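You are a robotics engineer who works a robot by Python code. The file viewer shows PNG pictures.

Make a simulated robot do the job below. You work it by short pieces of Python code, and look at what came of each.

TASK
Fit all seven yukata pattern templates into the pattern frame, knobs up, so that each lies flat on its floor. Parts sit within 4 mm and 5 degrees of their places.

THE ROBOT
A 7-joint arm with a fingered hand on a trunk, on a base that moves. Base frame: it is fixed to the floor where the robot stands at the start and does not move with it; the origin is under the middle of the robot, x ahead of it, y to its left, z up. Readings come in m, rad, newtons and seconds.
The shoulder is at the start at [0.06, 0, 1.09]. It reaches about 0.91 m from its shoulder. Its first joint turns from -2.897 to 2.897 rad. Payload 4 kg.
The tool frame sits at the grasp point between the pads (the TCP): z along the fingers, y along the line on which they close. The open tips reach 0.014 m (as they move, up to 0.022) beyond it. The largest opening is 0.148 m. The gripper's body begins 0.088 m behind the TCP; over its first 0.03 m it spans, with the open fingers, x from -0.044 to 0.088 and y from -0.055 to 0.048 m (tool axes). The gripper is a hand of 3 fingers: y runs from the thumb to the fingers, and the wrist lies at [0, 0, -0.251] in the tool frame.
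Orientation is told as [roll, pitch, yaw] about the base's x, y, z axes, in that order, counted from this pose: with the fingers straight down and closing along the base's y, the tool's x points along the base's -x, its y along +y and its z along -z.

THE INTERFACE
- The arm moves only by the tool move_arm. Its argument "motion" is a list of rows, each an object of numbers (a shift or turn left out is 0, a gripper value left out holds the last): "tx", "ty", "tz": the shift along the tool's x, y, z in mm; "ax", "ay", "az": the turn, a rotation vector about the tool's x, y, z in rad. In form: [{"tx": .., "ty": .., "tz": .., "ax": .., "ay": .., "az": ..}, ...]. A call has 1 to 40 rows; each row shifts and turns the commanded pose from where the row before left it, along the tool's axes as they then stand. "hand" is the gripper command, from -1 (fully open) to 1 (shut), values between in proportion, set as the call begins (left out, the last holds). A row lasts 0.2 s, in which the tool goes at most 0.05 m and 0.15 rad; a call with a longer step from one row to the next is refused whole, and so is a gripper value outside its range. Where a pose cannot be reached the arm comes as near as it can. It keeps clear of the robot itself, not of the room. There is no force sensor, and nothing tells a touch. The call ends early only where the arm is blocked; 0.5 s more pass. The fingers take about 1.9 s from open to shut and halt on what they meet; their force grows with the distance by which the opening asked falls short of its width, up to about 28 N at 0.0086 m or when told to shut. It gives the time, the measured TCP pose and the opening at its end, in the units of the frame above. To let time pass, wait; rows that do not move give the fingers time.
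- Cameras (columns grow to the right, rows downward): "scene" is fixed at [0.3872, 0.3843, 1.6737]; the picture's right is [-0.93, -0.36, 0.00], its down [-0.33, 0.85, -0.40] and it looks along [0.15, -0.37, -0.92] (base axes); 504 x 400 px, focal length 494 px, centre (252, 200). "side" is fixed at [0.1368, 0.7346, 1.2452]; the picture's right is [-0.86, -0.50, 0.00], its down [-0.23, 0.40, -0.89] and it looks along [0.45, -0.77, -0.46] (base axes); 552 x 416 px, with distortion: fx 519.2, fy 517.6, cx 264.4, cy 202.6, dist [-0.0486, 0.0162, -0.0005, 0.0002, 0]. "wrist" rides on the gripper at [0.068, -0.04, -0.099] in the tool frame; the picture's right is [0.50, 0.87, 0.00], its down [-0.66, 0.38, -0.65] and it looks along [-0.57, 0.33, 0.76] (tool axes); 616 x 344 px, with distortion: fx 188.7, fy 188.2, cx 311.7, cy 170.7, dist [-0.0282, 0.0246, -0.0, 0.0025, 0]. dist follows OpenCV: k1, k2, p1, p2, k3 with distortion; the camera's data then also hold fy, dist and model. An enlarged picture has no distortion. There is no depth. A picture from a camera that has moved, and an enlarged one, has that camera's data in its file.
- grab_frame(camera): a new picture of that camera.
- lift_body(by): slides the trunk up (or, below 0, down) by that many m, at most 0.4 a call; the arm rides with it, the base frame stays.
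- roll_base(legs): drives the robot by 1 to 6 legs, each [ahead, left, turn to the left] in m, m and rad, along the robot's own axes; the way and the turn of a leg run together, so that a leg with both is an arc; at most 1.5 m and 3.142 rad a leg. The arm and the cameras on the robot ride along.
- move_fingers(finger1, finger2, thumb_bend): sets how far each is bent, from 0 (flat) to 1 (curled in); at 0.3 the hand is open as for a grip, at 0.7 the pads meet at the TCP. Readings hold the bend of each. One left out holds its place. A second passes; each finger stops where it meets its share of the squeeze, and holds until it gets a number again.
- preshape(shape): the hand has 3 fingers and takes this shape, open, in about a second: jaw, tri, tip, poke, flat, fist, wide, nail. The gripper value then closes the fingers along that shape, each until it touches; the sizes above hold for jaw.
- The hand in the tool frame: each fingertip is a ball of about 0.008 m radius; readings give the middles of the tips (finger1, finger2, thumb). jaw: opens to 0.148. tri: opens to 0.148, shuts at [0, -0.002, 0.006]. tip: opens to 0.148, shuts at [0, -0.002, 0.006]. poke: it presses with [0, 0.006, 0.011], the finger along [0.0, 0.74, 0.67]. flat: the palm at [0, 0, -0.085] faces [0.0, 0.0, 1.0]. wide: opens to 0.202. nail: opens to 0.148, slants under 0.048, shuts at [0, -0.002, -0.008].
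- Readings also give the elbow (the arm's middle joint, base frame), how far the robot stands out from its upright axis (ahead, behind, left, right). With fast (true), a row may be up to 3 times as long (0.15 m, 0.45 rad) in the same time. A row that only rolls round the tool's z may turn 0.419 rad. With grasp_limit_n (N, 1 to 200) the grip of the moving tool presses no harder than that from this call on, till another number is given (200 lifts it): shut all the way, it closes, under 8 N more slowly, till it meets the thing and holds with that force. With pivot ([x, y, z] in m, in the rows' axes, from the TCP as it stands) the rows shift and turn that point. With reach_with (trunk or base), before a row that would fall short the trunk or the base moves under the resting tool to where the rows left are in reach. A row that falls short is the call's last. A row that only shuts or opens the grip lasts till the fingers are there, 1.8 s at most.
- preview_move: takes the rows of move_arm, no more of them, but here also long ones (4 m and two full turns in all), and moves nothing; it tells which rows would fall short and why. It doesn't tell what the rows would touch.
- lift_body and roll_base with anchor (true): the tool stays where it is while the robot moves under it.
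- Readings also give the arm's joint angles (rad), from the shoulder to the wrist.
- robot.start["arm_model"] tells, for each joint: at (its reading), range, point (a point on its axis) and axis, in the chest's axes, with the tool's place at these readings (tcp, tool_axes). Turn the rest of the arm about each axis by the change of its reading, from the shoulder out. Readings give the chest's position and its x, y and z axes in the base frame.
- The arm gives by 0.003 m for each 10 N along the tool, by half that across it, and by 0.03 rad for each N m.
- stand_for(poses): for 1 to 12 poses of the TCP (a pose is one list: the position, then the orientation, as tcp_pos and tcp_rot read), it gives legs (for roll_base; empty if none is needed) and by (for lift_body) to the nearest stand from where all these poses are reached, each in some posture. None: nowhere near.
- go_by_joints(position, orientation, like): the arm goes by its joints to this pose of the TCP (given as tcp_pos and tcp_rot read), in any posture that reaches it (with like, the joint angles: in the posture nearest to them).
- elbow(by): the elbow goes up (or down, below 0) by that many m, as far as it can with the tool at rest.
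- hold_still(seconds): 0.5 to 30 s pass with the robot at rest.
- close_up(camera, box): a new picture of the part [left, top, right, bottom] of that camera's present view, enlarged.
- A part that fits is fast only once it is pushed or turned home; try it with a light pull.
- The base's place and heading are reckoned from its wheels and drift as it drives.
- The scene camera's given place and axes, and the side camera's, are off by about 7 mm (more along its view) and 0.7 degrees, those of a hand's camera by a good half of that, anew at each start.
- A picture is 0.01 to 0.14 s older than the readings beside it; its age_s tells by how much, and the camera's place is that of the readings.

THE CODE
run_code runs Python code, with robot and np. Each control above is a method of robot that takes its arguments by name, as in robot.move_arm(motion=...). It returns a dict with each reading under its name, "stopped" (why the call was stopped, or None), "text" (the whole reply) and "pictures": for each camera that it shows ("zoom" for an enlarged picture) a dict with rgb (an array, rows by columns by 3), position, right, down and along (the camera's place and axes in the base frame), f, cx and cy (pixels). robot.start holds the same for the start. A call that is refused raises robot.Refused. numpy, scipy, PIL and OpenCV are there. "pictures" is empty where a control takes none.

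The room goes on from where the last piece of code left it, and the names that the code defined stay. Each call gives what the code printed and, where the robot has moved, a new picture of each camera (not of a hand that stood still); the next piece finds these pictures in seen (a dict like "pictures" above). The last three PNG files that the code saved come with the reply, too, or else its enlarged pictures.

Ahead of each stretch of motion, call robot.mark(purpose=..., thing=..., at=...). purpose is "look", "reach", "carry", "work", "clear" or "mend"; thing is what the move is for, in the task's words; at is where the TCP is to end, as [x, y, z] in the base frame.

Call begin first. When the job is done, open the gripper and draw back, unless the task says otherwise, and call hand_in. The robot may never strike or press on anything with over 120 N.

Request:
begin()

```text
The code runs in /workdir/runs/start0.
clock: 0.0
tcp_pos: [0.3784, -0.1177, 0.99]
tcp_rot: [-0.002, -0.001, 0.0]
finger_gap: 0.1477
shape: jaw
bend: [0.3, 0.3, 0.3]
fingertips: [[0.0708, 0.0406, 0.0059], [-0.071, 0.0409, 0.0058], [0.0003, -0.0819, 0.0054]]
joint angles: [0.178, 0.098, -0.185, 2.176, 0.023, 0.869, -1.948]
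elbow: [0.1271, -0.0194, 1.4233]
trunk travel left (down, up): [-0.525, 0.065]
robot x, y, heading: [0.0011, 0.0003, 0.001]
stands out: [0.461, 0.285, 0.329, 0.261]
chest position: [-0.0008, 0.0003, 1.0897]
chest axes: [[1.0, 0.0, 0.0], [0.0, 1.0, 0.0], [0.0, 0.0, 1.0]]
at 0 s; pictures: scene, wrist, side
```

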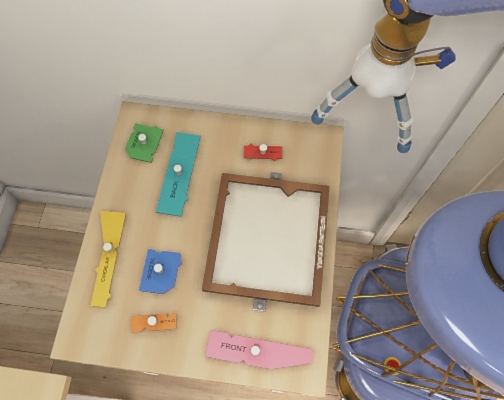

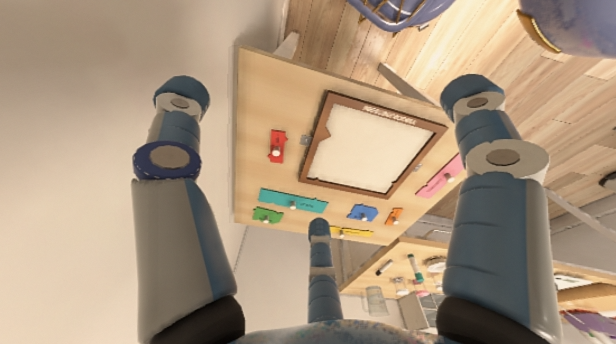

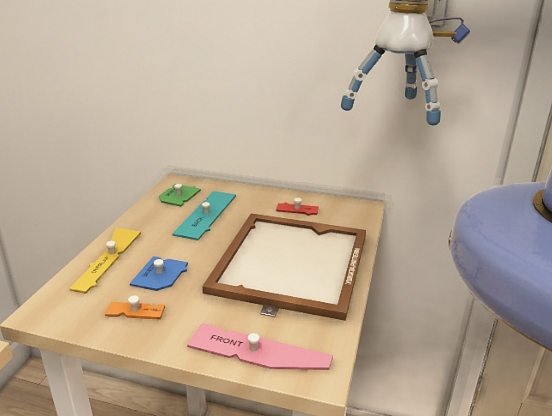

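```python
import json
print(robot.start.keys())
for k,v in robot.start.items():
    if k!='pictures': print(k, v)
for c,p in robot.start['pictures'].items():
    print(c,{k:(v if k!='rgb' else v.shape) for k,v in p.items()})
r=robot.close_up(camera='scene',box=[190,160,350,320])
print(r['text'])
p=r['pictures']['zoom']
print({k:(v if k!='rgb' else v.shape) for k,v in p.items()})
```

```text
dict_keys(['stopped', 'text', 'clock', 'tcp_pos', 'tcp_rot', 'finger_gap', 'shape', 'bend', 'fingertips', 'joint angles', 'elbow', 'trunk travel left (down, up)', 'robot x, y, heading', 'stands out', 'chest position', 'chest axes', 'pictures', 'arm_model'])
stopped None
text clock: 0.0
tcp_pos: [0.3784, -0.1177, 0.99]
tcp_rot: [-0.002, -0.001, 0.0]
finger_gap: 0.1477
shape: jaw
bend: [0.3, 0.3, 0.3]
fingertips: [[0.0708, 0.0406, 0.0059], [-0.071, 0.0409, 0.0058], [0.0003, -0.0819, 0.0054]]
joint angles: [0.178, 0.098, -0.185, 2.176, 0.023, 0.869, -1.948]
elbow: [0.1271, -0.0194, 1.4233]
trunk travel left (down, up): [-0.525, 0.065]
robot x, y, heading: [0.0011, 0.0003, 0.001]
stands out: [0.461, 0.285, 0.329, 0.261]
chest position: [-0.0008, 0.0003, 1.0897]
chest axes: [[1.0, 0.0, 0.0], [0.0, 1.0, 0.0], [0.0, 0.0, 1.0]]
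clock 0.0
tcp_pos [0.3784, -0.1177, 0.99]
tcp_rot [-0.002, -0.001, 0.0]
finger_gap 0.1477
shape jaw
bend [0.3, 0.3, 0.3]
fingertips [[0.0708, 0.0406, 0.0059], [-0.071, 0.0409, 0.0058], [0.0003, -0.0819, 0.0054]]
joint angles [0.178, 0.098, -0.185, 2.176, 0.023, 0.869, -1.948]
elbow [0.1271, -0.0194, 1.4233]
trunk travel left (down, up) [-0.525, 0.065]
robot x, y, heading [0.0011, 0.0003, 0.001]
stands out [0.461, 0.285, 0.329, 0.261]
chest position [-0.0008, 0.0003, 1.0897]
chest axes [[1.0, 0.0, 0.0], [0.0, 1.0, 0.0], [0.0, 0.0, 1.0]]
arm_model {'at': [0.17785, 0.09774, -0.18483, 2.1766, 0.02339, 0.869, -1.94779], 'range': [[-2.86234, 2.86234], [-1.46608, 2.05949], [-2.56563, 2.56563], [0.03491, 2.56563], [-2.86234, 2.86234], [-2.00713, 2.00713], [-3.00197, 3.00197]], 'point': [[0.06, 0.0, -0.1617], [0.06, 0.0, 0.0002], [0.0697, -0.0018, 0.1007], [0.1263, -0.0188, 0.3317], [0.222, -0.0558, 0.2928], [0.3781, -0.1176, 0.1508], [0.3781, -0.1176, 0.0808]], 'axis': [[0.0, 0.0, -1.0], [0.177, 0.9842, 0.0], [0.096, -0.0173, 0.9952], [0.354, 0.9351, -0.0179], [0.7101, -0.2811, -0.6456], [0.3681, 0.9298, 0.0], [0.0, 0.0, -1.0]], 'slides': [False, False, False, False, False, False, False], 'tcp': [0.3781, -0.1176, -0.0999], 'tool_axes': [[-1.0, 0.0, 0.0], [0.0, 1.0, 0.0], [0.0, 0.0, -1.0]]}
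scene {'position': array([0.3872, 0.3843, 1.6737]), 'right': array([-0.9311, -0.3649,  0.    ]), 'down': array([-0.3345,  0.8536, -0.3993]), 'along': array([ 0.1457, -0.3717, -0.9168]), 'f': 493.6, 'cx': 252.0, 'cy': 200.0, 'age_s': 0.086, 'rgb': (400, 504, 3)}
wrist {'position': array([ 0.3099, -0.156 ,  1.0887]), 'right': array([-4.992e-01,  8.665e-01,  3.000e-04]), 'down': array([0.655 , 0.3771, 0.6549]), 'along': array([ 0.5673,  0.3271, -0.7558]), 'f': 188.7, 'cx': 311.7, 'cy': 170.7, 'fy': 188.2, 'dist': array([-0.0282,  0.0246, -0.    ,  0.0025,  0.    ]), 'model': 'radial', 'age_s': 0.119, 'rgb': (344, 616, 3)}
side {'position': array([0.1368, 0.7346, 1.2452]), 'right': array([-0.864 , -0.5035,  0.    ]), 'down': array([-0.2331,  0.4   , -0.8864]), 'along': array([ 0.4463, -0.7659, -0.4629]), 'f': 519.2, 'cx': 264.4, 'cy': 202.6, 'fy': 517.6, 'dist': array([-0.0486,  0.0162, -0.0005,  0.0002,  0.    ]), 'model': 'radial', 'age_s': 0.121, 'rgb': (416, 552, 3)}
2.50 times; it has an f, cx and cy of its own
{'position': array([0.3872, 0.3843, 1.6737]), 'right': array([-0.9311, -0.3649,  0.    ]), 'down': array([-0.3345,  0.8536, -0.3993]), 'along': array([ 0.1457, -0.3717, -0.9168]), 'f': 1234.1, 'cx': 207.0, 'cy': 100.0, 'age_s': 0.086, 'rgb': (400, 504, 3)}
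at 0 s; pictures: 002_zoom.png
```

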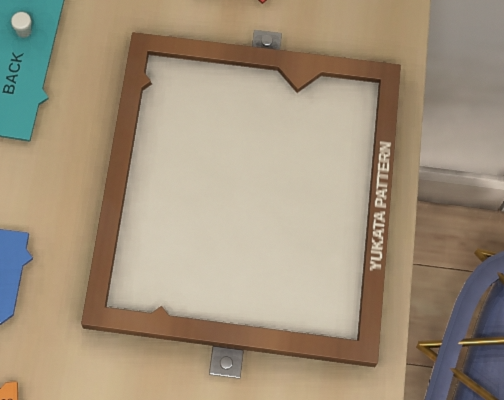

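```python
from PIL import Image
import cv2, pickle, os
Z={}
def zoom(cam,name,cx,cy,w=84):
    H,W=robot.start['pictures'][cam]['rgb'].shape[:2]
    h=w*H/W
    r=robot.close_up(camera=cam,box=[cx-w/2,cy-h/2,cx+w/2,cy+h/2])
    Z[(cam,name)]=r['pictures']['zoom']
    return Z[(cam,name)]
def montage(ims,cols,fn):
    h,w=ims[0].shape[:2]
    rows=(len(ims)+cols-1)//cols
    M=np.zeros((rows*h,cols*w,3),np.uint8)
    for i,im in enumerate(ims):
        M[(i//cols)*h:(i//cols)*h+im.shape[0],(i%cols)*w:(i%cols)*w+im.shape[1]]=im
    Image.fromarray(M).save(fn)
ims=[]
for n,(cx,cy,w) in dict(green=(144,143,84),teal=(178,174,118),red=(263,152,84),yellow=(108,258,130),blue=(160,271,84),orange=(154,322,84),pink=(260,350,120)).items():
    p=zoom('scene',n,cx,cy,w); ims.append(p['rgb']); print(n,p['f'],p['cx'],p['cy'],p['rgb'].shape)
montage(ims[:4],2,'a.png'); montage(ims[4:],2,'b.png')
```

```text
green 2961.9 900.0 542.0 (400, 504, 3)
teal 2108.5 568.1 311.1 (400, 504, 3)
red 2961.9 186.0 488.0 (400, 504, 3)
yellow 1913.4 810.1 -24.8 (400, 504, 3)
blue 2961.9 804.0 -226.0 (400, 504, 3)
orange 2961.9 840.0 -532.0 (400, 504, 3)
pink 2073.3 218.4 -430.0 (400, 504, 3)
at 0 s; pictures: a.png, b.png
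```

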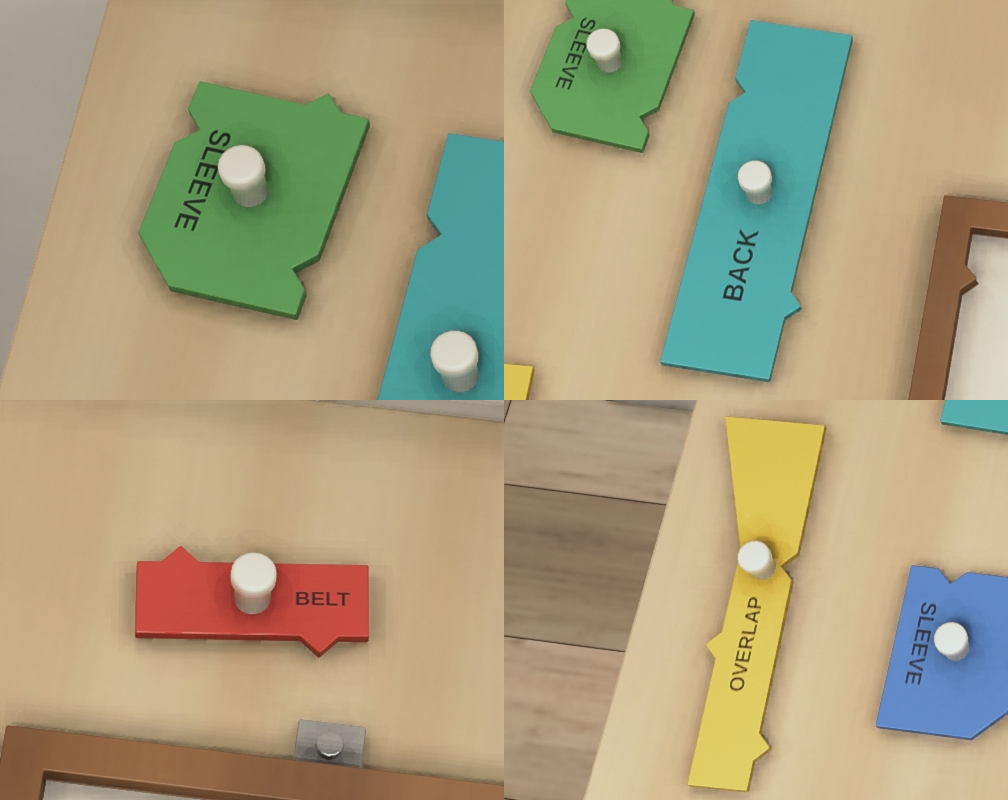

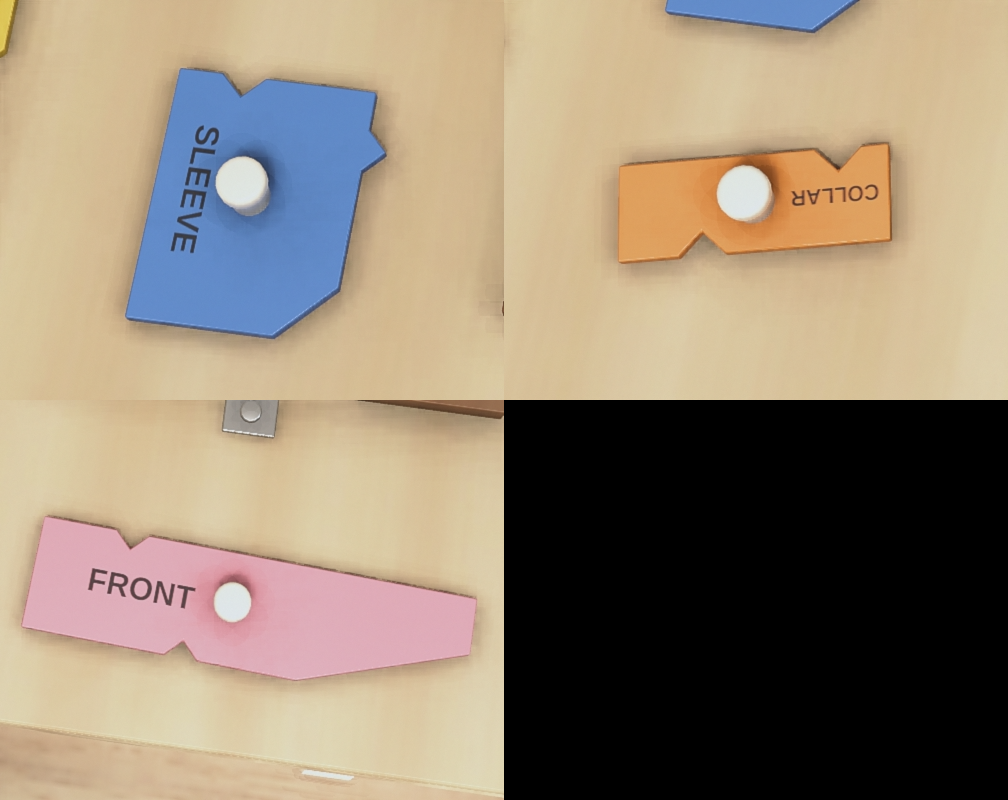

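```python
def mosaic(cam,x0,y0,x1,y1,S=6):
    base=robot.start['pictures'][cam]
    H,W=base['rgb'].shape[:2]
    w=W/S;h=H/S
    tiles=[]
    y=y0
    while True:
        x=x0
        while True:
            xx=min(x,W-w); yy=min(y,H-h)
            r=robot.close_up(camera=cam,box=[xx,yy,xx+w,yy+h])
            tiles.append(r['pictures']['zoom'])
            if x+w>=x1: break
            x+=w*0.9
        if y+h>=y1: break
        y+=h*0.9
    return tiles
Ts=mosaic('scene',60,100,345,395)
print(len(Ts))
for t in Ts[:3]: print({k:(v if k!='rgb' else v.shape) for k,v in t.items()})
Td=mosaic('side',0,160,390,416)
print(len(Td))
for t in Td[:3]: print({k:(v if k!='rgb' else v.shape) for k,v in t.items()})
Tw=mosaic('wrist',225,40,480,250)
print(len(Tw))
for t in Tw[:3]: print({k:(v if k!='rgb' else v.shape) for k,v in t.items()})
Image.fromarray(Tw[5]['rgb']).save('a.png')
```

```text
20
{'position': array([0.3872, 0.3843, 1.6737]), 'right': array([-0.9311, -0.3649,  0.    ]), 'down': array([-0.3345,  0.8536, -0.3993]), 'along': array([ 0.1457, -0.3717, -0.9168]), 'f': 2960.4, 'cx': 1151.6, 'cy': 599.7, 'age_s': 0.086, 'rgb': (400, 504, 3)}
{'position': array([0.3872, 0.3843, 1.6737]), 'right': array([-0.9311, -0.3649,  0.    ]), 'down': array([-0.3345,  0.8536, -0.3993]), 'along': array([ 0.1457, -0.3717, -0.9168]), 'f': 2960.4, 'cx': 698.2, 'cy': 599.7, 'age_s': 0.086, 'rgb': (400, 504, 3)}
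{'position': array([0.3872, 0.3843, 1.6737]), 'right': array([-0.9311, -0.3649,  0.    ]), 'down': array([-0.3345,  0.8536, -0.3993]), 'along': array([ 0.1457, -0.3717, -0.9168]), 'f': 2960.4, 'cx': 244.8, 'cy': 599.7, 'age_s': 0.086, 'rgb': (400, 504, 3)}
20
{'position': array([0.1368, 0.7346, 1.2452]), 'right': array([-0.864 , -0.5035,  0.    ]), 'down': array([-0.2331,  0.4   , -0.8864]), 'along': array([ 0.4463, -0.7659, -0.4629]), 'f': 3037.8, 'cx': 1566.2, 'cy': 255.4, 'age_s': 0.121, 'rgb': (417, 552, 3)}
{'position': array([0.1368, 0.7346, 1.2452]), 'right': array([-0.864 , -0.5035,  0.    ]), 'down': array([-0.2331,  0.4   , -0.8864]), 'along': array([ 0.4463, -0.7659, -0.4629]), 'f': 3082.9, 'cx': 1085.0, 'cy': 256.1, 'age_s': 0.121, 'rgb': (417, 552, 3)}
{'position': array([0.1368, 0.7346, 1.2452]), 'right': array([-0.864 , -0.5035,  0.    ]), 'down': array([-0.2331,  0.4   , -0.8864]), 'along': array([ 0.4463, -0.7659, -0.4629]), 'f': 3107.6, 'cx': 592.6, 'cy': 256.2, 'age_s': 0.121, 'rgb': (417, 552, 3)}
12
{'position': array([ 0.3099, -0.156 ,  1.0887]), 'right': array([-4.992e-01,  8.665e-01,  3.000e-04]), 'down': array([0.655 , 0.3771, 0.6549]), 'along': array([ 0.5673,  0.3271, -0.7558]), 'f': 1118.4, 'cx': 520.9, 'cy': 784.3, 'age_s': 0.119, 'rgb': (346, 616, 3)}
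{'position': array([ 0.3099, -0.156 ,  1.0887]), 'right': array([-4.992e-01,  8.665e-01,  3.000e-04]), 'down': array([0.655 , 0.3771, 0.6549]), 'along': array([ 0.5673,  0.3271, -0.7558]), 'f': 1124.9, 'cx': -32.6, 'cy': 786.9, 'age_s': 0.119, 'rgb': (346, 616, 3)}
{'position': array([ 0.3099, -0.156 ,  1.0887]), 'right': array([-4.992e-01,  8.665e-01,  3.000e-04]), 'down': array([0.655 , 0.3771, 0.6549]), 'along': array([ 0.5673,  0.3271, -0.7558]), 'f': 1114.1, 'cx': -568.0, 'cy': 777.4, 'age_s': 0.119, 'rgb': (346, 616, 3)}
at 0 s; pictures: a.png
```

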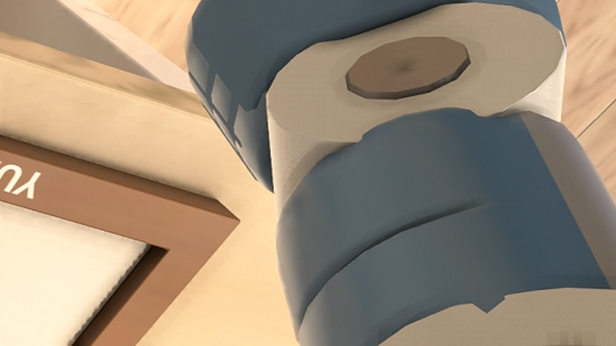

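```python
def Rcam(p):
    R=np.array([p['right'],p['down'],p['along']],float)
    U,_,Vt=np.linalg.svd(R); return U@Vt
def merge(tiles,f):
    # pinhole picture with focal f (continuous coords: pixel i covers [i,i+1])
    xs=[];ys=[]
    for t in tiles:
        h,w=t['rgb'].shape[:2]
        xs+=[(0-t['cx'])/t['f'],(w-t['cx'])/t['f']]; ys+=[(0-t['cy'])/t['f'],(h-t['cy'])/t['f']]
    cx=-min(xs)*f; cy=-min(ys)*f
    W=int((max(xs)-min(xs))*f); H=int((max(ys)-min(ys))*f)
    acc=np.zeros((H,W,3),np.float32); ws=np.zeros((H,W),np.float32)
    for t in tiles:
        h,w=t['rgb'].shape[:2]
        s=f/t['f']
        M=np.array([[s,0,(0.5-t['cx'])*s+cx-0.5],[0,s,(0.5-t['cy'])*s+cy-0.5]])
        wt=np.minimum.outer(np.minimum(np.arange(h),np.arange(h)[::-1]),np.minimum(np.arange(w),np.arange(w)[::-1])).astype(np.float32).clip(0,15)
        a=cv2.warpAffine(t['rgb'].astype(np.float32),M,(W,H),flags=cv2.INTER_CUBIC,borderMode=cv2.BORDER_REPLICATE)
        b=cv2.warpAffine(wt,M,(W,H))
        acc+=a*b[...,None]; ws+=b
    im=(acc/np.maximum(ws,1e-6)[...,None]).clip(0,255).astype(np.uint8)
    t=tiles[0]
    return dict(rgb=im,f=f,cx=cx,cy=cy,position=np.array(t['position']),R=Rcam(t))
S0=merge(Ts,2960.); D0=merge(Td,3100.); W0=merge(Tw,1130.)
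for n,m in (('S0',S0),('D0',D0),('W0',W0)):
    print(n,m['rgb'].shape,m['cx'],m['cy']); Image.fromarray(m['rgb']).save(n+'.png')
```

```text
S0 (1798, 1863, 3) 1151.4443994054857 599.6189704094041
D0 (1564, 2573, 3) 1610.1770798529903 260.629402857331
W0 (1286, 1727, 3) 526.3027539341916 792.4347281831186
at 0 s; pictures: S0.png, W0.png
```

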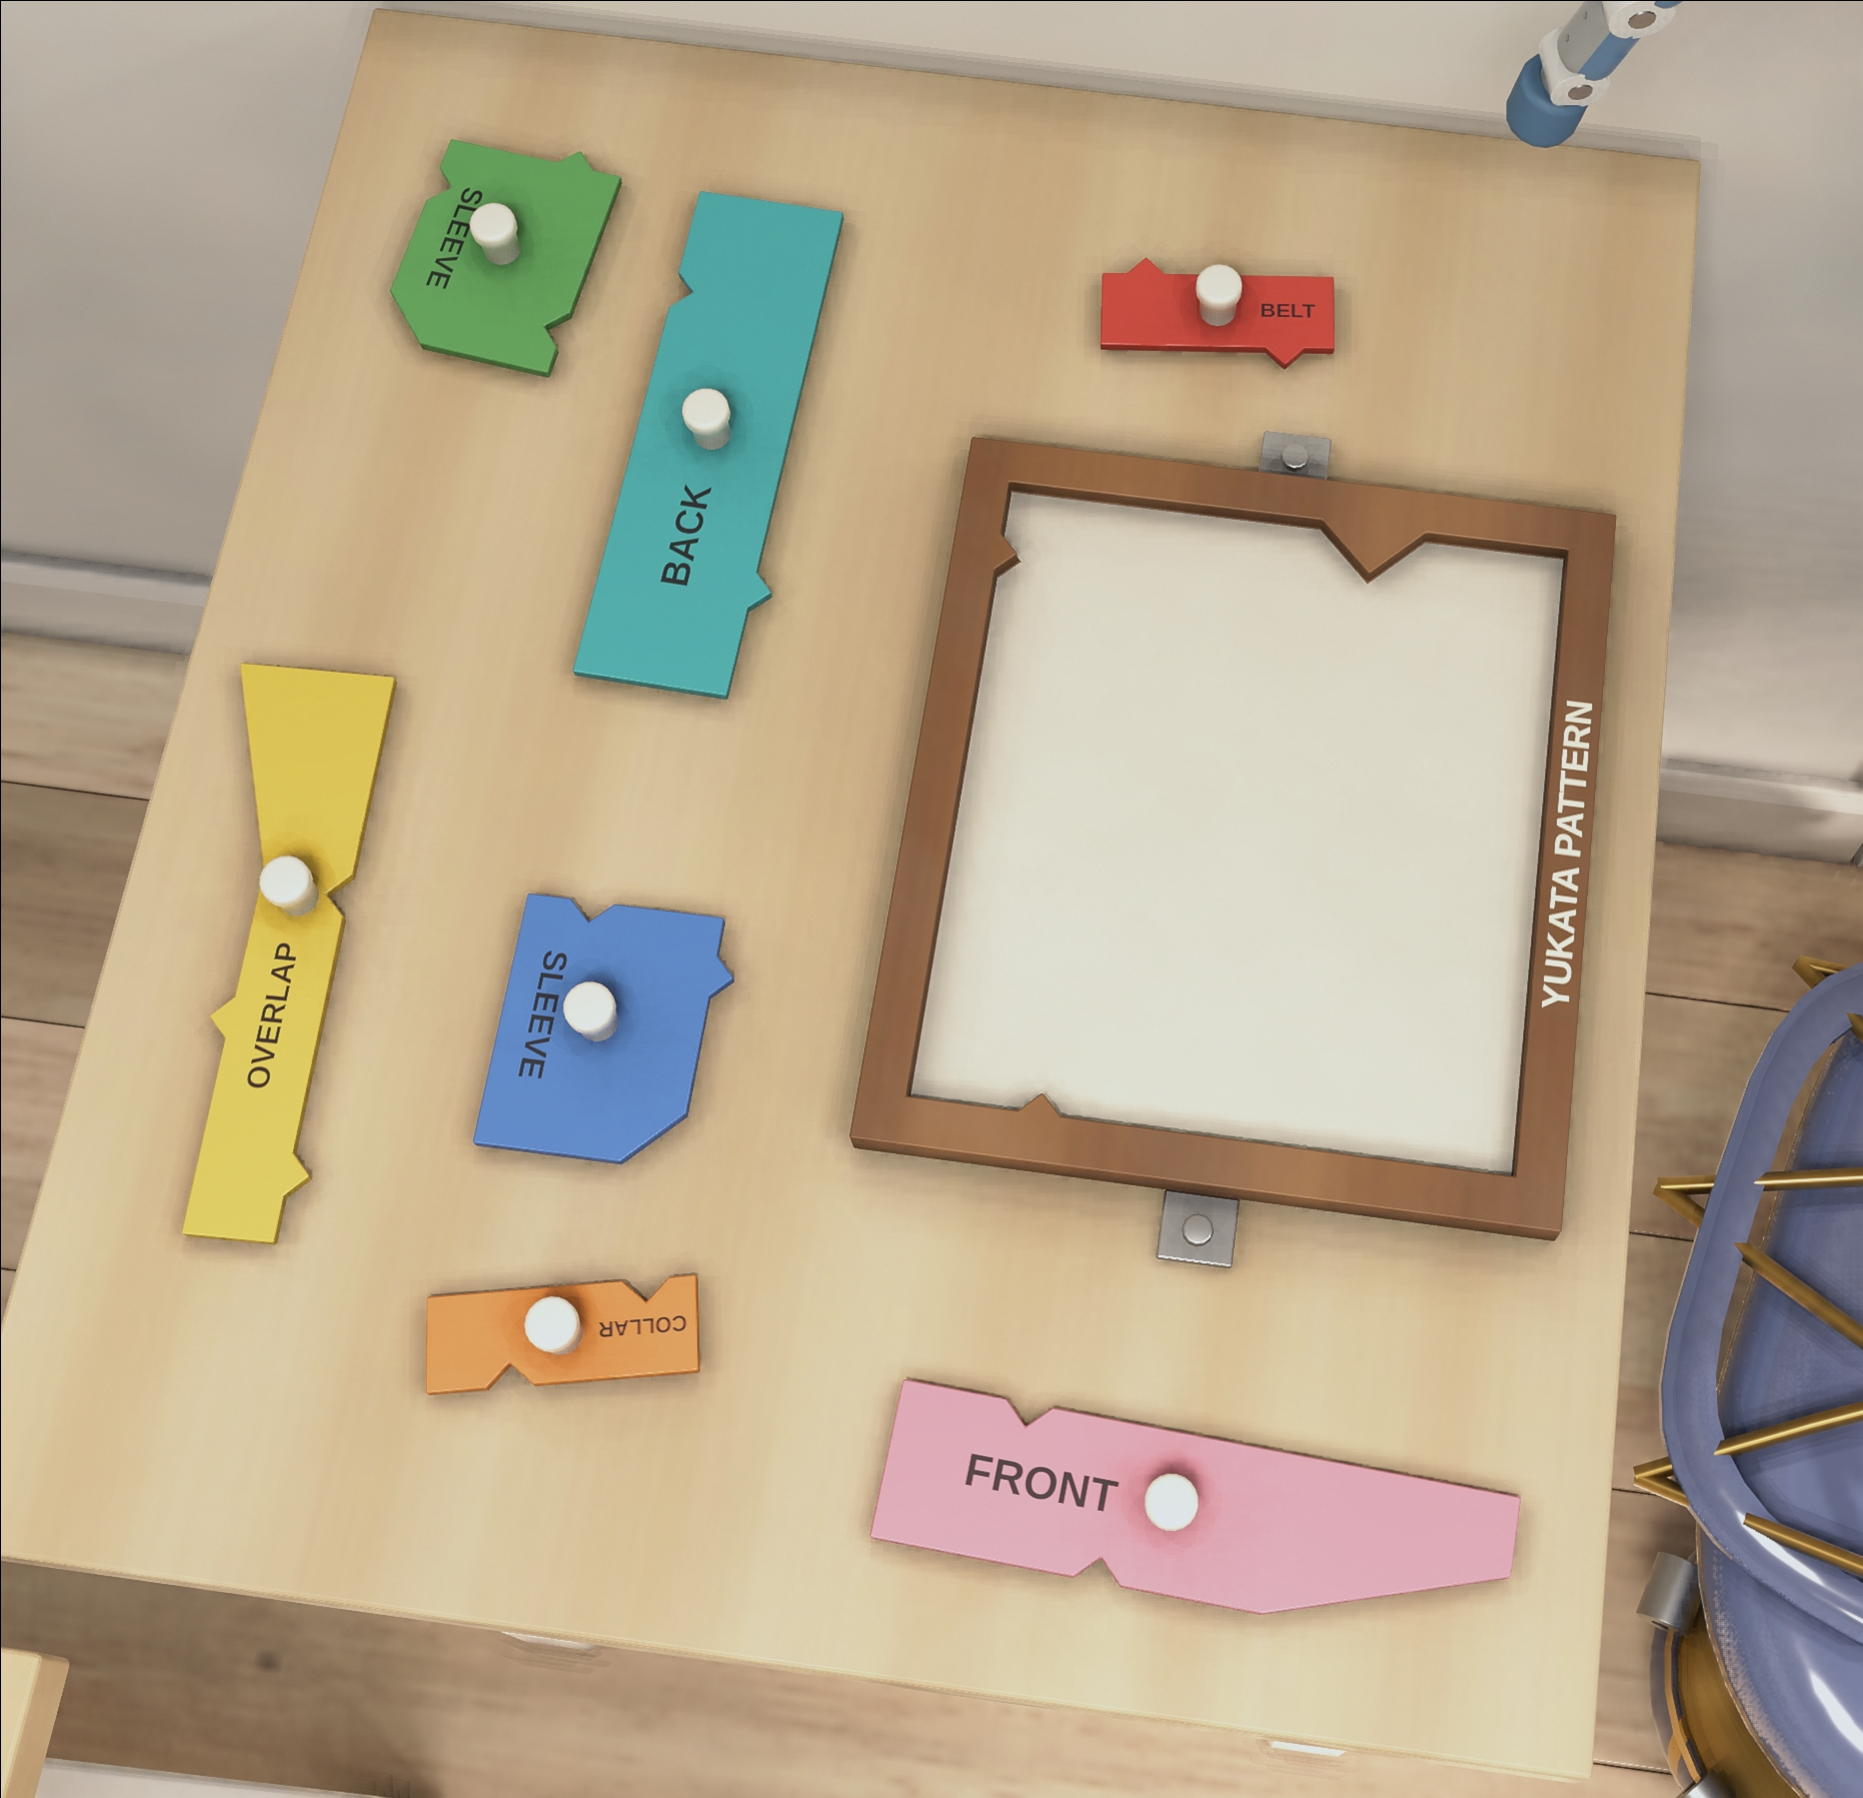

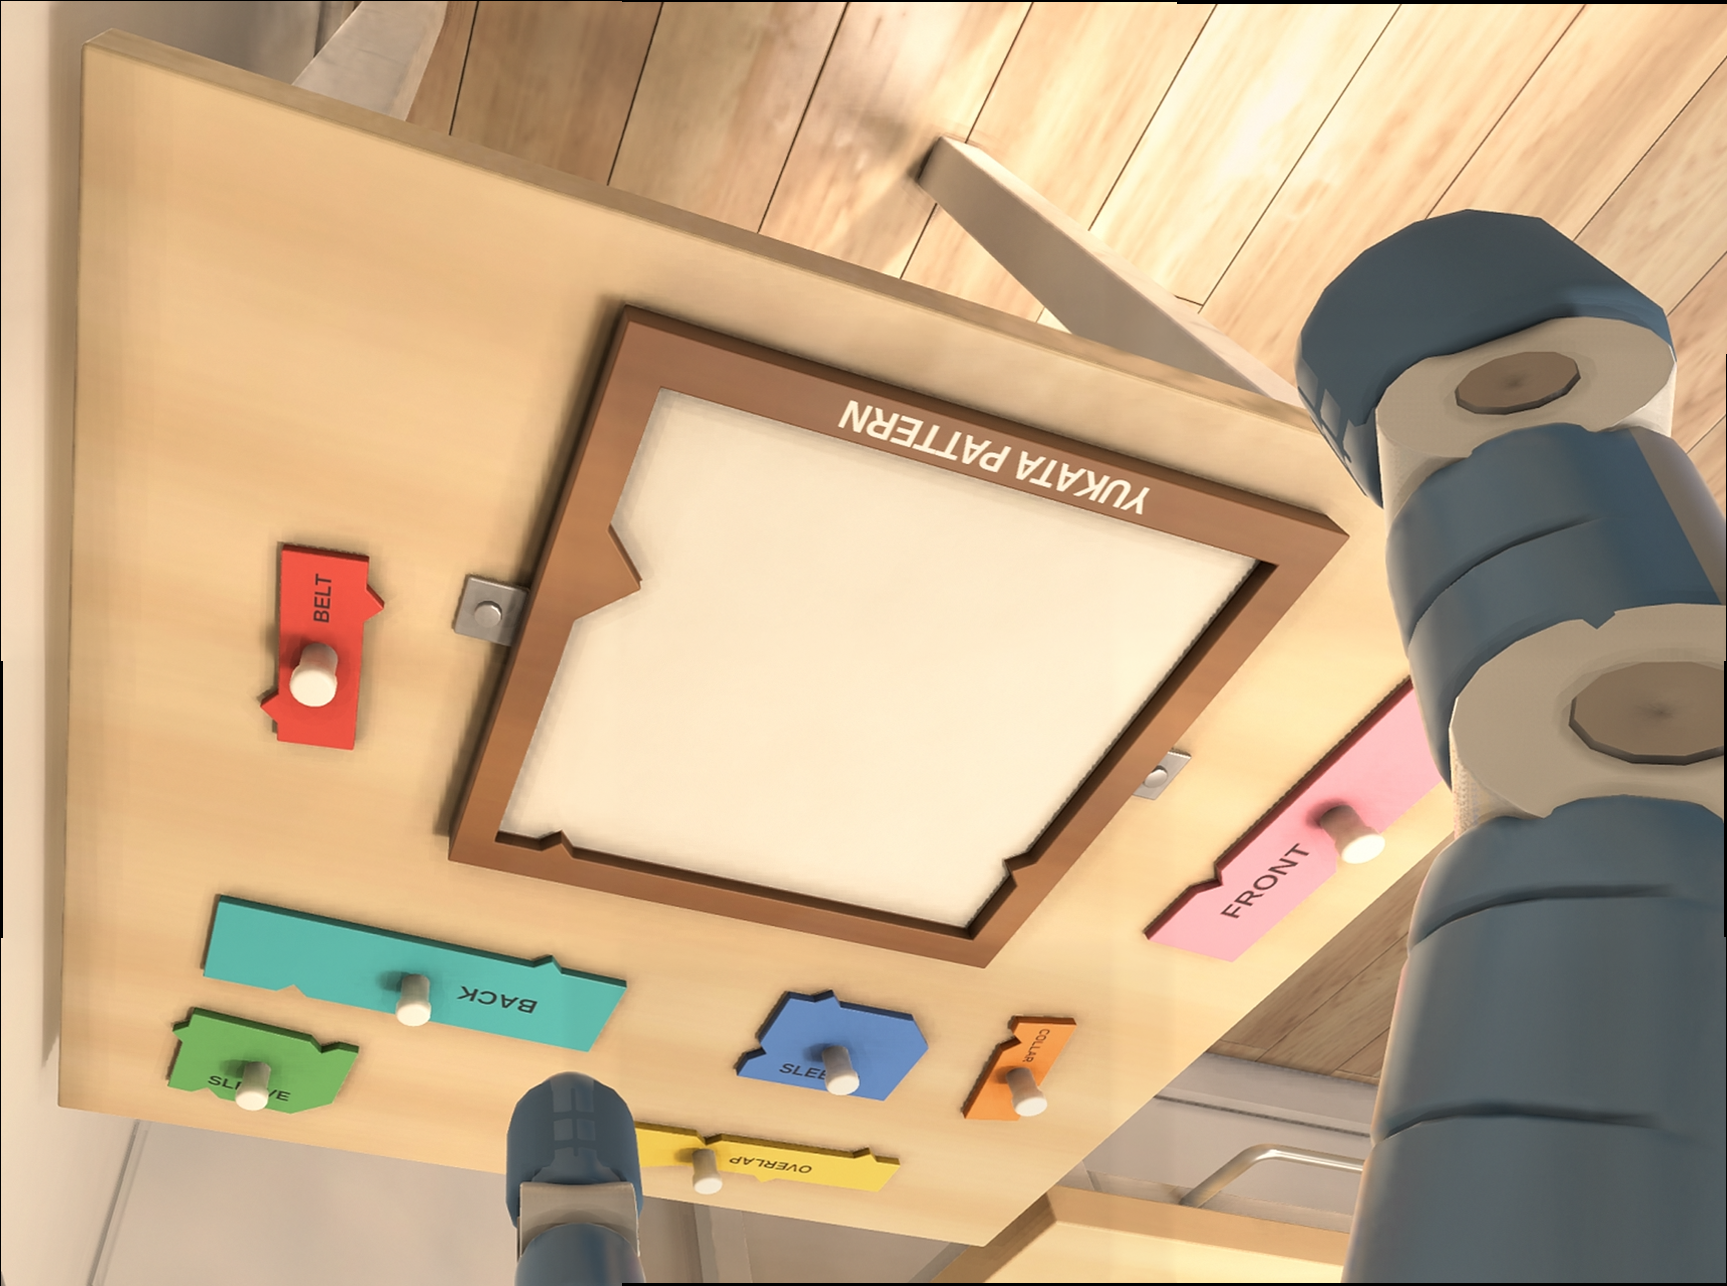

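View /workdir/runs/start0/D0.png

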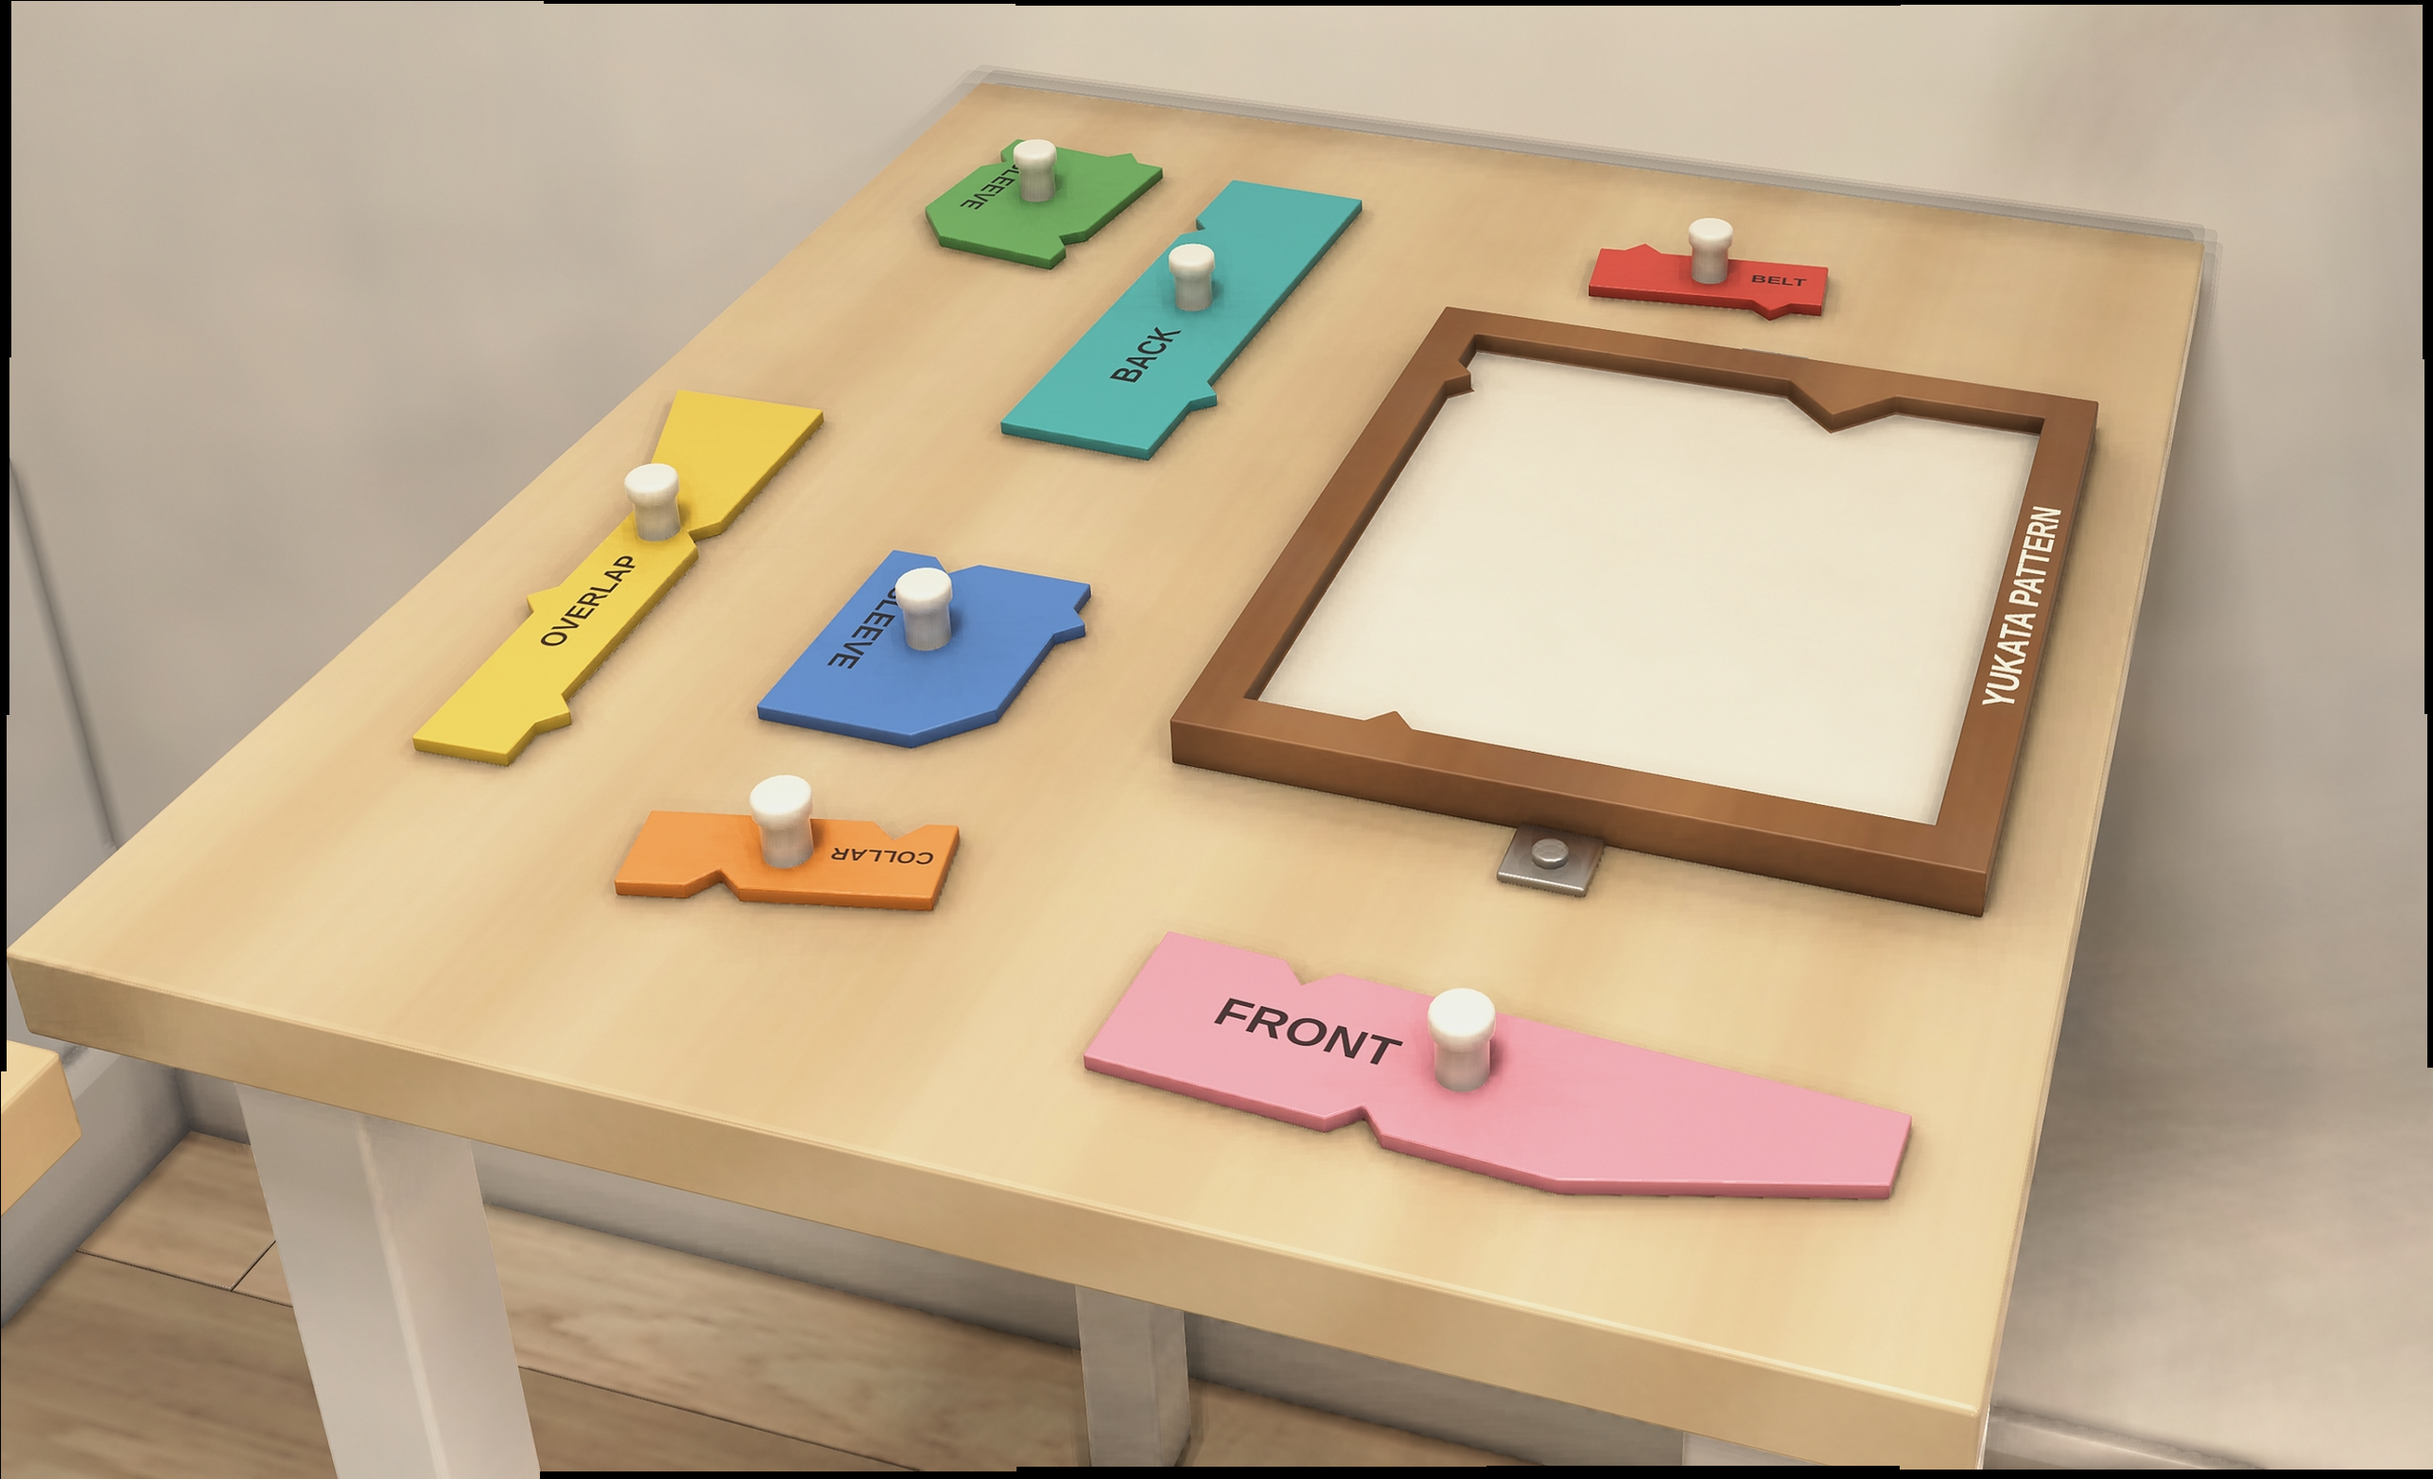

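```python
from scipy.optimize import least_squares
from scipy.spatial.transform import Rotation as Rot
k=2573/2464
obs={
'FO1':('f',(972,437),(1465,311),(449,859)),
'FO2':('f',(1616,515),(2125,407),(627,320)),
'FO3':('f',(1561,1231),(2011,885),(1349,536)),
'FO4':('f',(850,1136),(1186,730),(985,968)),
'FI1':('f',(1009,482),(1494,339),(495,841)),
'FI2':('f',(1568,550),(2071,424),(660,387)),
'FI3':('f',(1516,1176),(1961,836),(1277,563)),
'FI4':('f',(906,1096),(1259,707),(974,939)),
'FT':('f',(1368,573),(1857,420),(638,589)),
'T1':('p',(701,191),(1249,183),(203,975)),'T2':('p',(843,212),(1379,203),(219,902)),'T3':('p',(727,695),(1163,456),(627,987)),'T4':('p',(574,673),(1014,428),(590,1051)),
'R1':('p',(1102,273),(1621,252),(277,740)),'R2':('p',(1334,277),(1851,271),(283,550)),'R3':('p',(1334,348),(1845,308),(369,561)),'R4':('p',(1101,345),(1609,289),(353,749)),
'P1':('p',(904,1380),(1184,944),(1146,939)),'P2':('p',(871,1536),(1098,1069),(1232,962)),'P3':('p',(1520,1497),(1935,1130),None),'P4':('p',(1509,1577),(1914,1200),None),
'Y1':('p',(241,664),(686,395),None),'Y2':('p',(395,678),(833,415),None),'Y3':('p',(275,1242),(514,764),(900,1164)),'Y4':('p',(183,1233),(418,748),(880,1191)),
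'O1':('p',(428,1297),(659,822),(964,1117)),'O2':('p',(697,1274),(971,837),(1017,1022)),'O3':('p',(699,1370),(944,909),(1077,1023)),'O4':('p',(427,1393),(623,893),None),
'B1':('p',(528,894),(905,557),(738,1075)),'B2':('p',(724,917),(1104,592),(789,998)),'B3':('p',(474,1141),(767,716),(886,1101)),
'G1':('p',(451,139),None,(168,1086)),'G2':('p',(621,178),(1177,170),(192,1014)),'G3':('p',(549,372),(1064,264),(358,1051)),
'Kgreen':('k',(493,224),(1048,152),(252,1097)),'Kteal':('k',(706,410),(1207,259),(413,1011)),'Kred':('k',(1219,285),(1733,232),(313,685)),
'Kyellow':('k',(286,880),(660,484),(707,1183)),'Kblue':('k',(589,1007),(936,591),(842,1082)),'Korange':('k',(551,1324),(790,803),(1030,1104)),'Kpink':('k',(1171,1502),(1480,1022),(1362,846)),
}
def proj(cam,P):
    P=np.atleast_2d(P); q=(P-cam['position'])@cam['R'].T
    return np.c_[cam['f']*q[:,0]/q[:,2]+cam['cx'],cam['f']*q[:,1]/q[:,2]+cam['cy']]
def back(cam,uv,z):
    uv=np.atleast_2d(uv).astype(float)
    d=np.c_[(uv[:,0]-cam['cx'])/cam['f'],(uv[:,1]-cam['cy'])/cam['f'],np.ones(len(uv))]@cam['R']
    t=(z-cam['position'][2])/d[:,2]
    return cam['position']+d*t[:,None]
def adj(cam,x):
    c=dict(cam); c['position']=cam['position']+x[:3]; c['R']=cam['R']@Rot.from_rotvec(x[3:6]).as_matrix().T; return c
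names=list(obs)
cams0=[S0,D0,W0]
def res(x):
    cs=[adj(c,x[6*i:6*i+6]) for i,c in enumerate(cams0)]
    zz=dict(zip('fpk',x[18:21])); r=[]
    for j,n in enumerate(names):
        P=np.r_[x[21+2*j:23+2*j],zz[obs[n][0]]]
        for i in range(3):
            o=obs[n][1+i]
            if o is None: continue
            o=np.array(o,float)*(k if i==1 else 1)
            r+=list((proj(cs[i],P)[0]-o)/1.2)
    for i,(sp,sr) in enumerate([(0.005,0.008),(0.005,0.008),(0.003,0.005)]):
        r+=list(x[6*i:6*i+3]/sp)+list(x[6*i+3:6*i+6]/sr)
    return np.array(r)
x0=np.r_[np.zeros(18),0.75,0.74,0.76,np.concatenate([back(S0,obs[n][1],0.75)[0,:2] for n in names])]
sol=least_squares(res,x0,loss='soft_l1')
x=sol.x
np.set_printoptions(precision=4,suppress=True,linewidth=150)
print(x[:18].reshape(3,6),x[18:21],np.sqrt(np.mean(sol.fun**2)),np.abs(sol.fun).max())
for j,n in enumerate(names): print(n,x[21+2*j:23+2*j])
S1,D1,W1=[adj(c,x[6*i:6*i+6]) for i,c in enumerate(cams0)]
zf,zp,zk=x[18:21]
cov=np.linalg.inv(sol.jac.T@sol.jac); print(np.sqrt(np.diag(cov))[18:25])
```

```text
[[-0.0028  0.0006  0.003  -0.0003  0.0028  0.0013]
 [ 0.0012 -0.0012 -0.0043 -0.0059  0.0016  0.0023]
 [ 0.0005  0.0002  0.0002  0.0006 -0.0031 -0.0021]] [0.7573 0.7473 0.7663] 0.583796079029376 2.892263561683232
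FO1 [ 0.6086 -0.022 ]
FO2 [ 0.3918 -0.0761]
FO3 [0.3323 0.1644]
FO4 [0.549 0.218]
FI1 [ 0.5901 -0.0106]
FI2 [ 0.403  -0.0572]
FI3 [0.3506 0.153 ]
FI4 [0.5378 0.1997]
FT [ 0.4634 -0.0244]
T1 [ 0.7419 -0.0826]
T2 [ 0.6904 -0.0933]
T3 [0.6504 0.0936]
T4 [0.7019 0.105 ]
R1 [ 0.5934 -0.1046]
R2 [ 0.5154 -0.1335]
R3 [ 0.5051 -0.1065]
R4 [ 0.5829 -0.0773]
P1 [0.5051 0.2791]
P2 [0.4961 0.3251]
P3 [0.3179 0.2428]
P4 [0.3133 0.2656]
Y1 [0.8083 0.1435]
Y2 [0.7575 0.1288]
Y3 [0.7046 0.3124]
Y4 [0.7325 0.3207]
O1 [0.6525 0.3104]
O2 [0.578  0.2733]
O3 [0.5649 0.2995]
O4 [0.6394 0.3363]
B1 [0.6815 0.1811]
B2 [0.6187 0.1649]
B3 [0.661  0.2614]
G1 [ 0.8365 -0.0689]
G2 [ 0.7717 -0.0772]
G3 [0.7605 0.0049]
Kgreen [ 0.7974 -0.0337]
Kteal [0.696  0.0057]
Kred [ 0.549  -0.1054]
Kyellow [0.7502 0.2094]
Kblue [0.6411 0.2114]
Korange [0.6089 0.3049]
Kpink [0.4151 0.2845]
[0.0037 0.0037 0.0037 0.0033 0.0028 0.0027 0.0027]
at 0 s; pictures: none, as the robot has not moved
```

```python
PT={n:x[21+2*j:23+2*j].copy() for j,n in enumerate(names)}
FC=np.mean([PT['FI%d'%i] for i in (1,2,3,4)],0)
e=(PT['FI1']-PT['FI2'])+(PT['FI4']-PT['FI3']); FA=np.arctan2(e[1],e[0])
print(FC,np.degrees(FA),np.linalg.norm(PT['FI1']-PT['FI2']),np.linalg.norm(PT['FI3']-PT['FI2']))
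def R2(a): return np.array([[np.cos(a),-np.sin(a)],[np.sin(a),np.cos(a)]])
def rectify(cam,z,c,ang,ur,vr,res=0.00025):
    # image: up = +u (frame x), left = +v (frame y)
    us=np.arange(ur[1],ur[0],-res)-res/2; vs=np.arange(vr[1],vr[0],-res)-res/2
    U,V=np.meshgrid(us,vs,indexing='ij')
    P=np.c_[np.c_[U.ravel(),V.ravel()]@R2(ang).T+c,np.full(U.size,z)]
    uv=(proj(cam,P)-0.5).astype(np.float32).reshape(U.shape+(2,))
    return cv2.remap(cam['rgb'],uv[...,0],uv[...,1],cv2.INTER_CUBIC)
im=rectify(S1,zp,FC,FA,(-0.16,0.40),(-0.27,0.29),0.0004)
Image.fromarray(im).save('a.png')
```

```text
[0.4704 0.0712] 13.985291071758628 0.19277826486542804 0.21665783384881435
at 0 s; pictures: a.png
```

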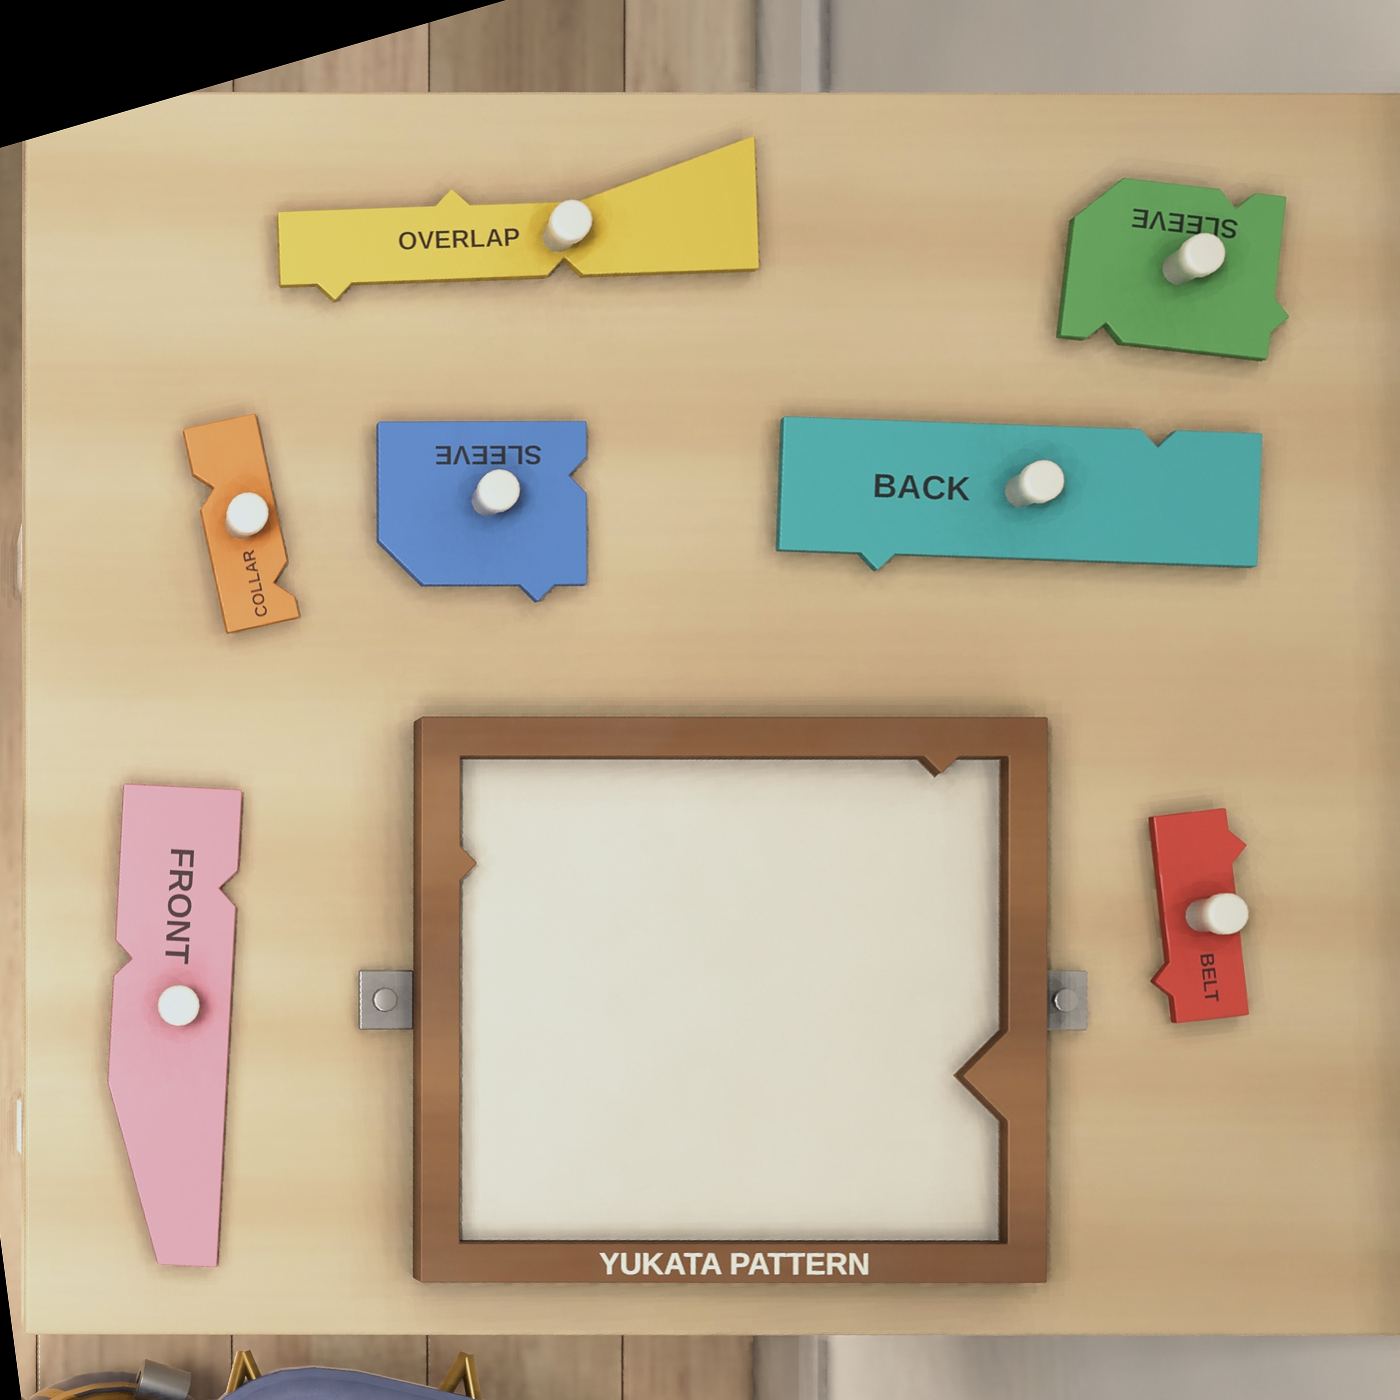

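```python
poses=[]
for n in ['green','teal','red','yellow','blue','orange','pink']:
    p=PT['K'+n]; poses.append([p[0],p[1],0.76,0,0,-1.0])
poses.append([0.43,0.0,0.77,0,0,-1.0]); poses.append([0.797,-0.034,0.82,0,0,-1.0])
r=robot.stand_for(poses=poses); print(r['text'])
a=robot.close_up(camera='scene',box=[300,180,504,400])['pictures']['zoom']['rgb']
b=robot.close_up(camera='side',box=[320,150,552,416])['pictures']['zoom']['rgb']
c=robot.close_up(camera='wrist',box=[300,0,616,130])['pictures']['zoom']['rgb']
d=robot.close_up(camera='side',box=[320,0,490,135])['pictures']['zoom']['rgb']
montage([cv2.resize(i,(616,int(616*i.shape[0]/i.shape[1])))[:470] if 0 else np.pad(i,((0,420-i.shape[0]),(0,616-i.shape[1]),(0,0))) for i in (a,b,c,d)],2,'a.png')
```

```text
legs: [[0.15, 0.0, 0.0], [0.0, 0.0, 1.047]]
by: 0.0
at 0 s; pictures: scene, wrist, side, a.png
```

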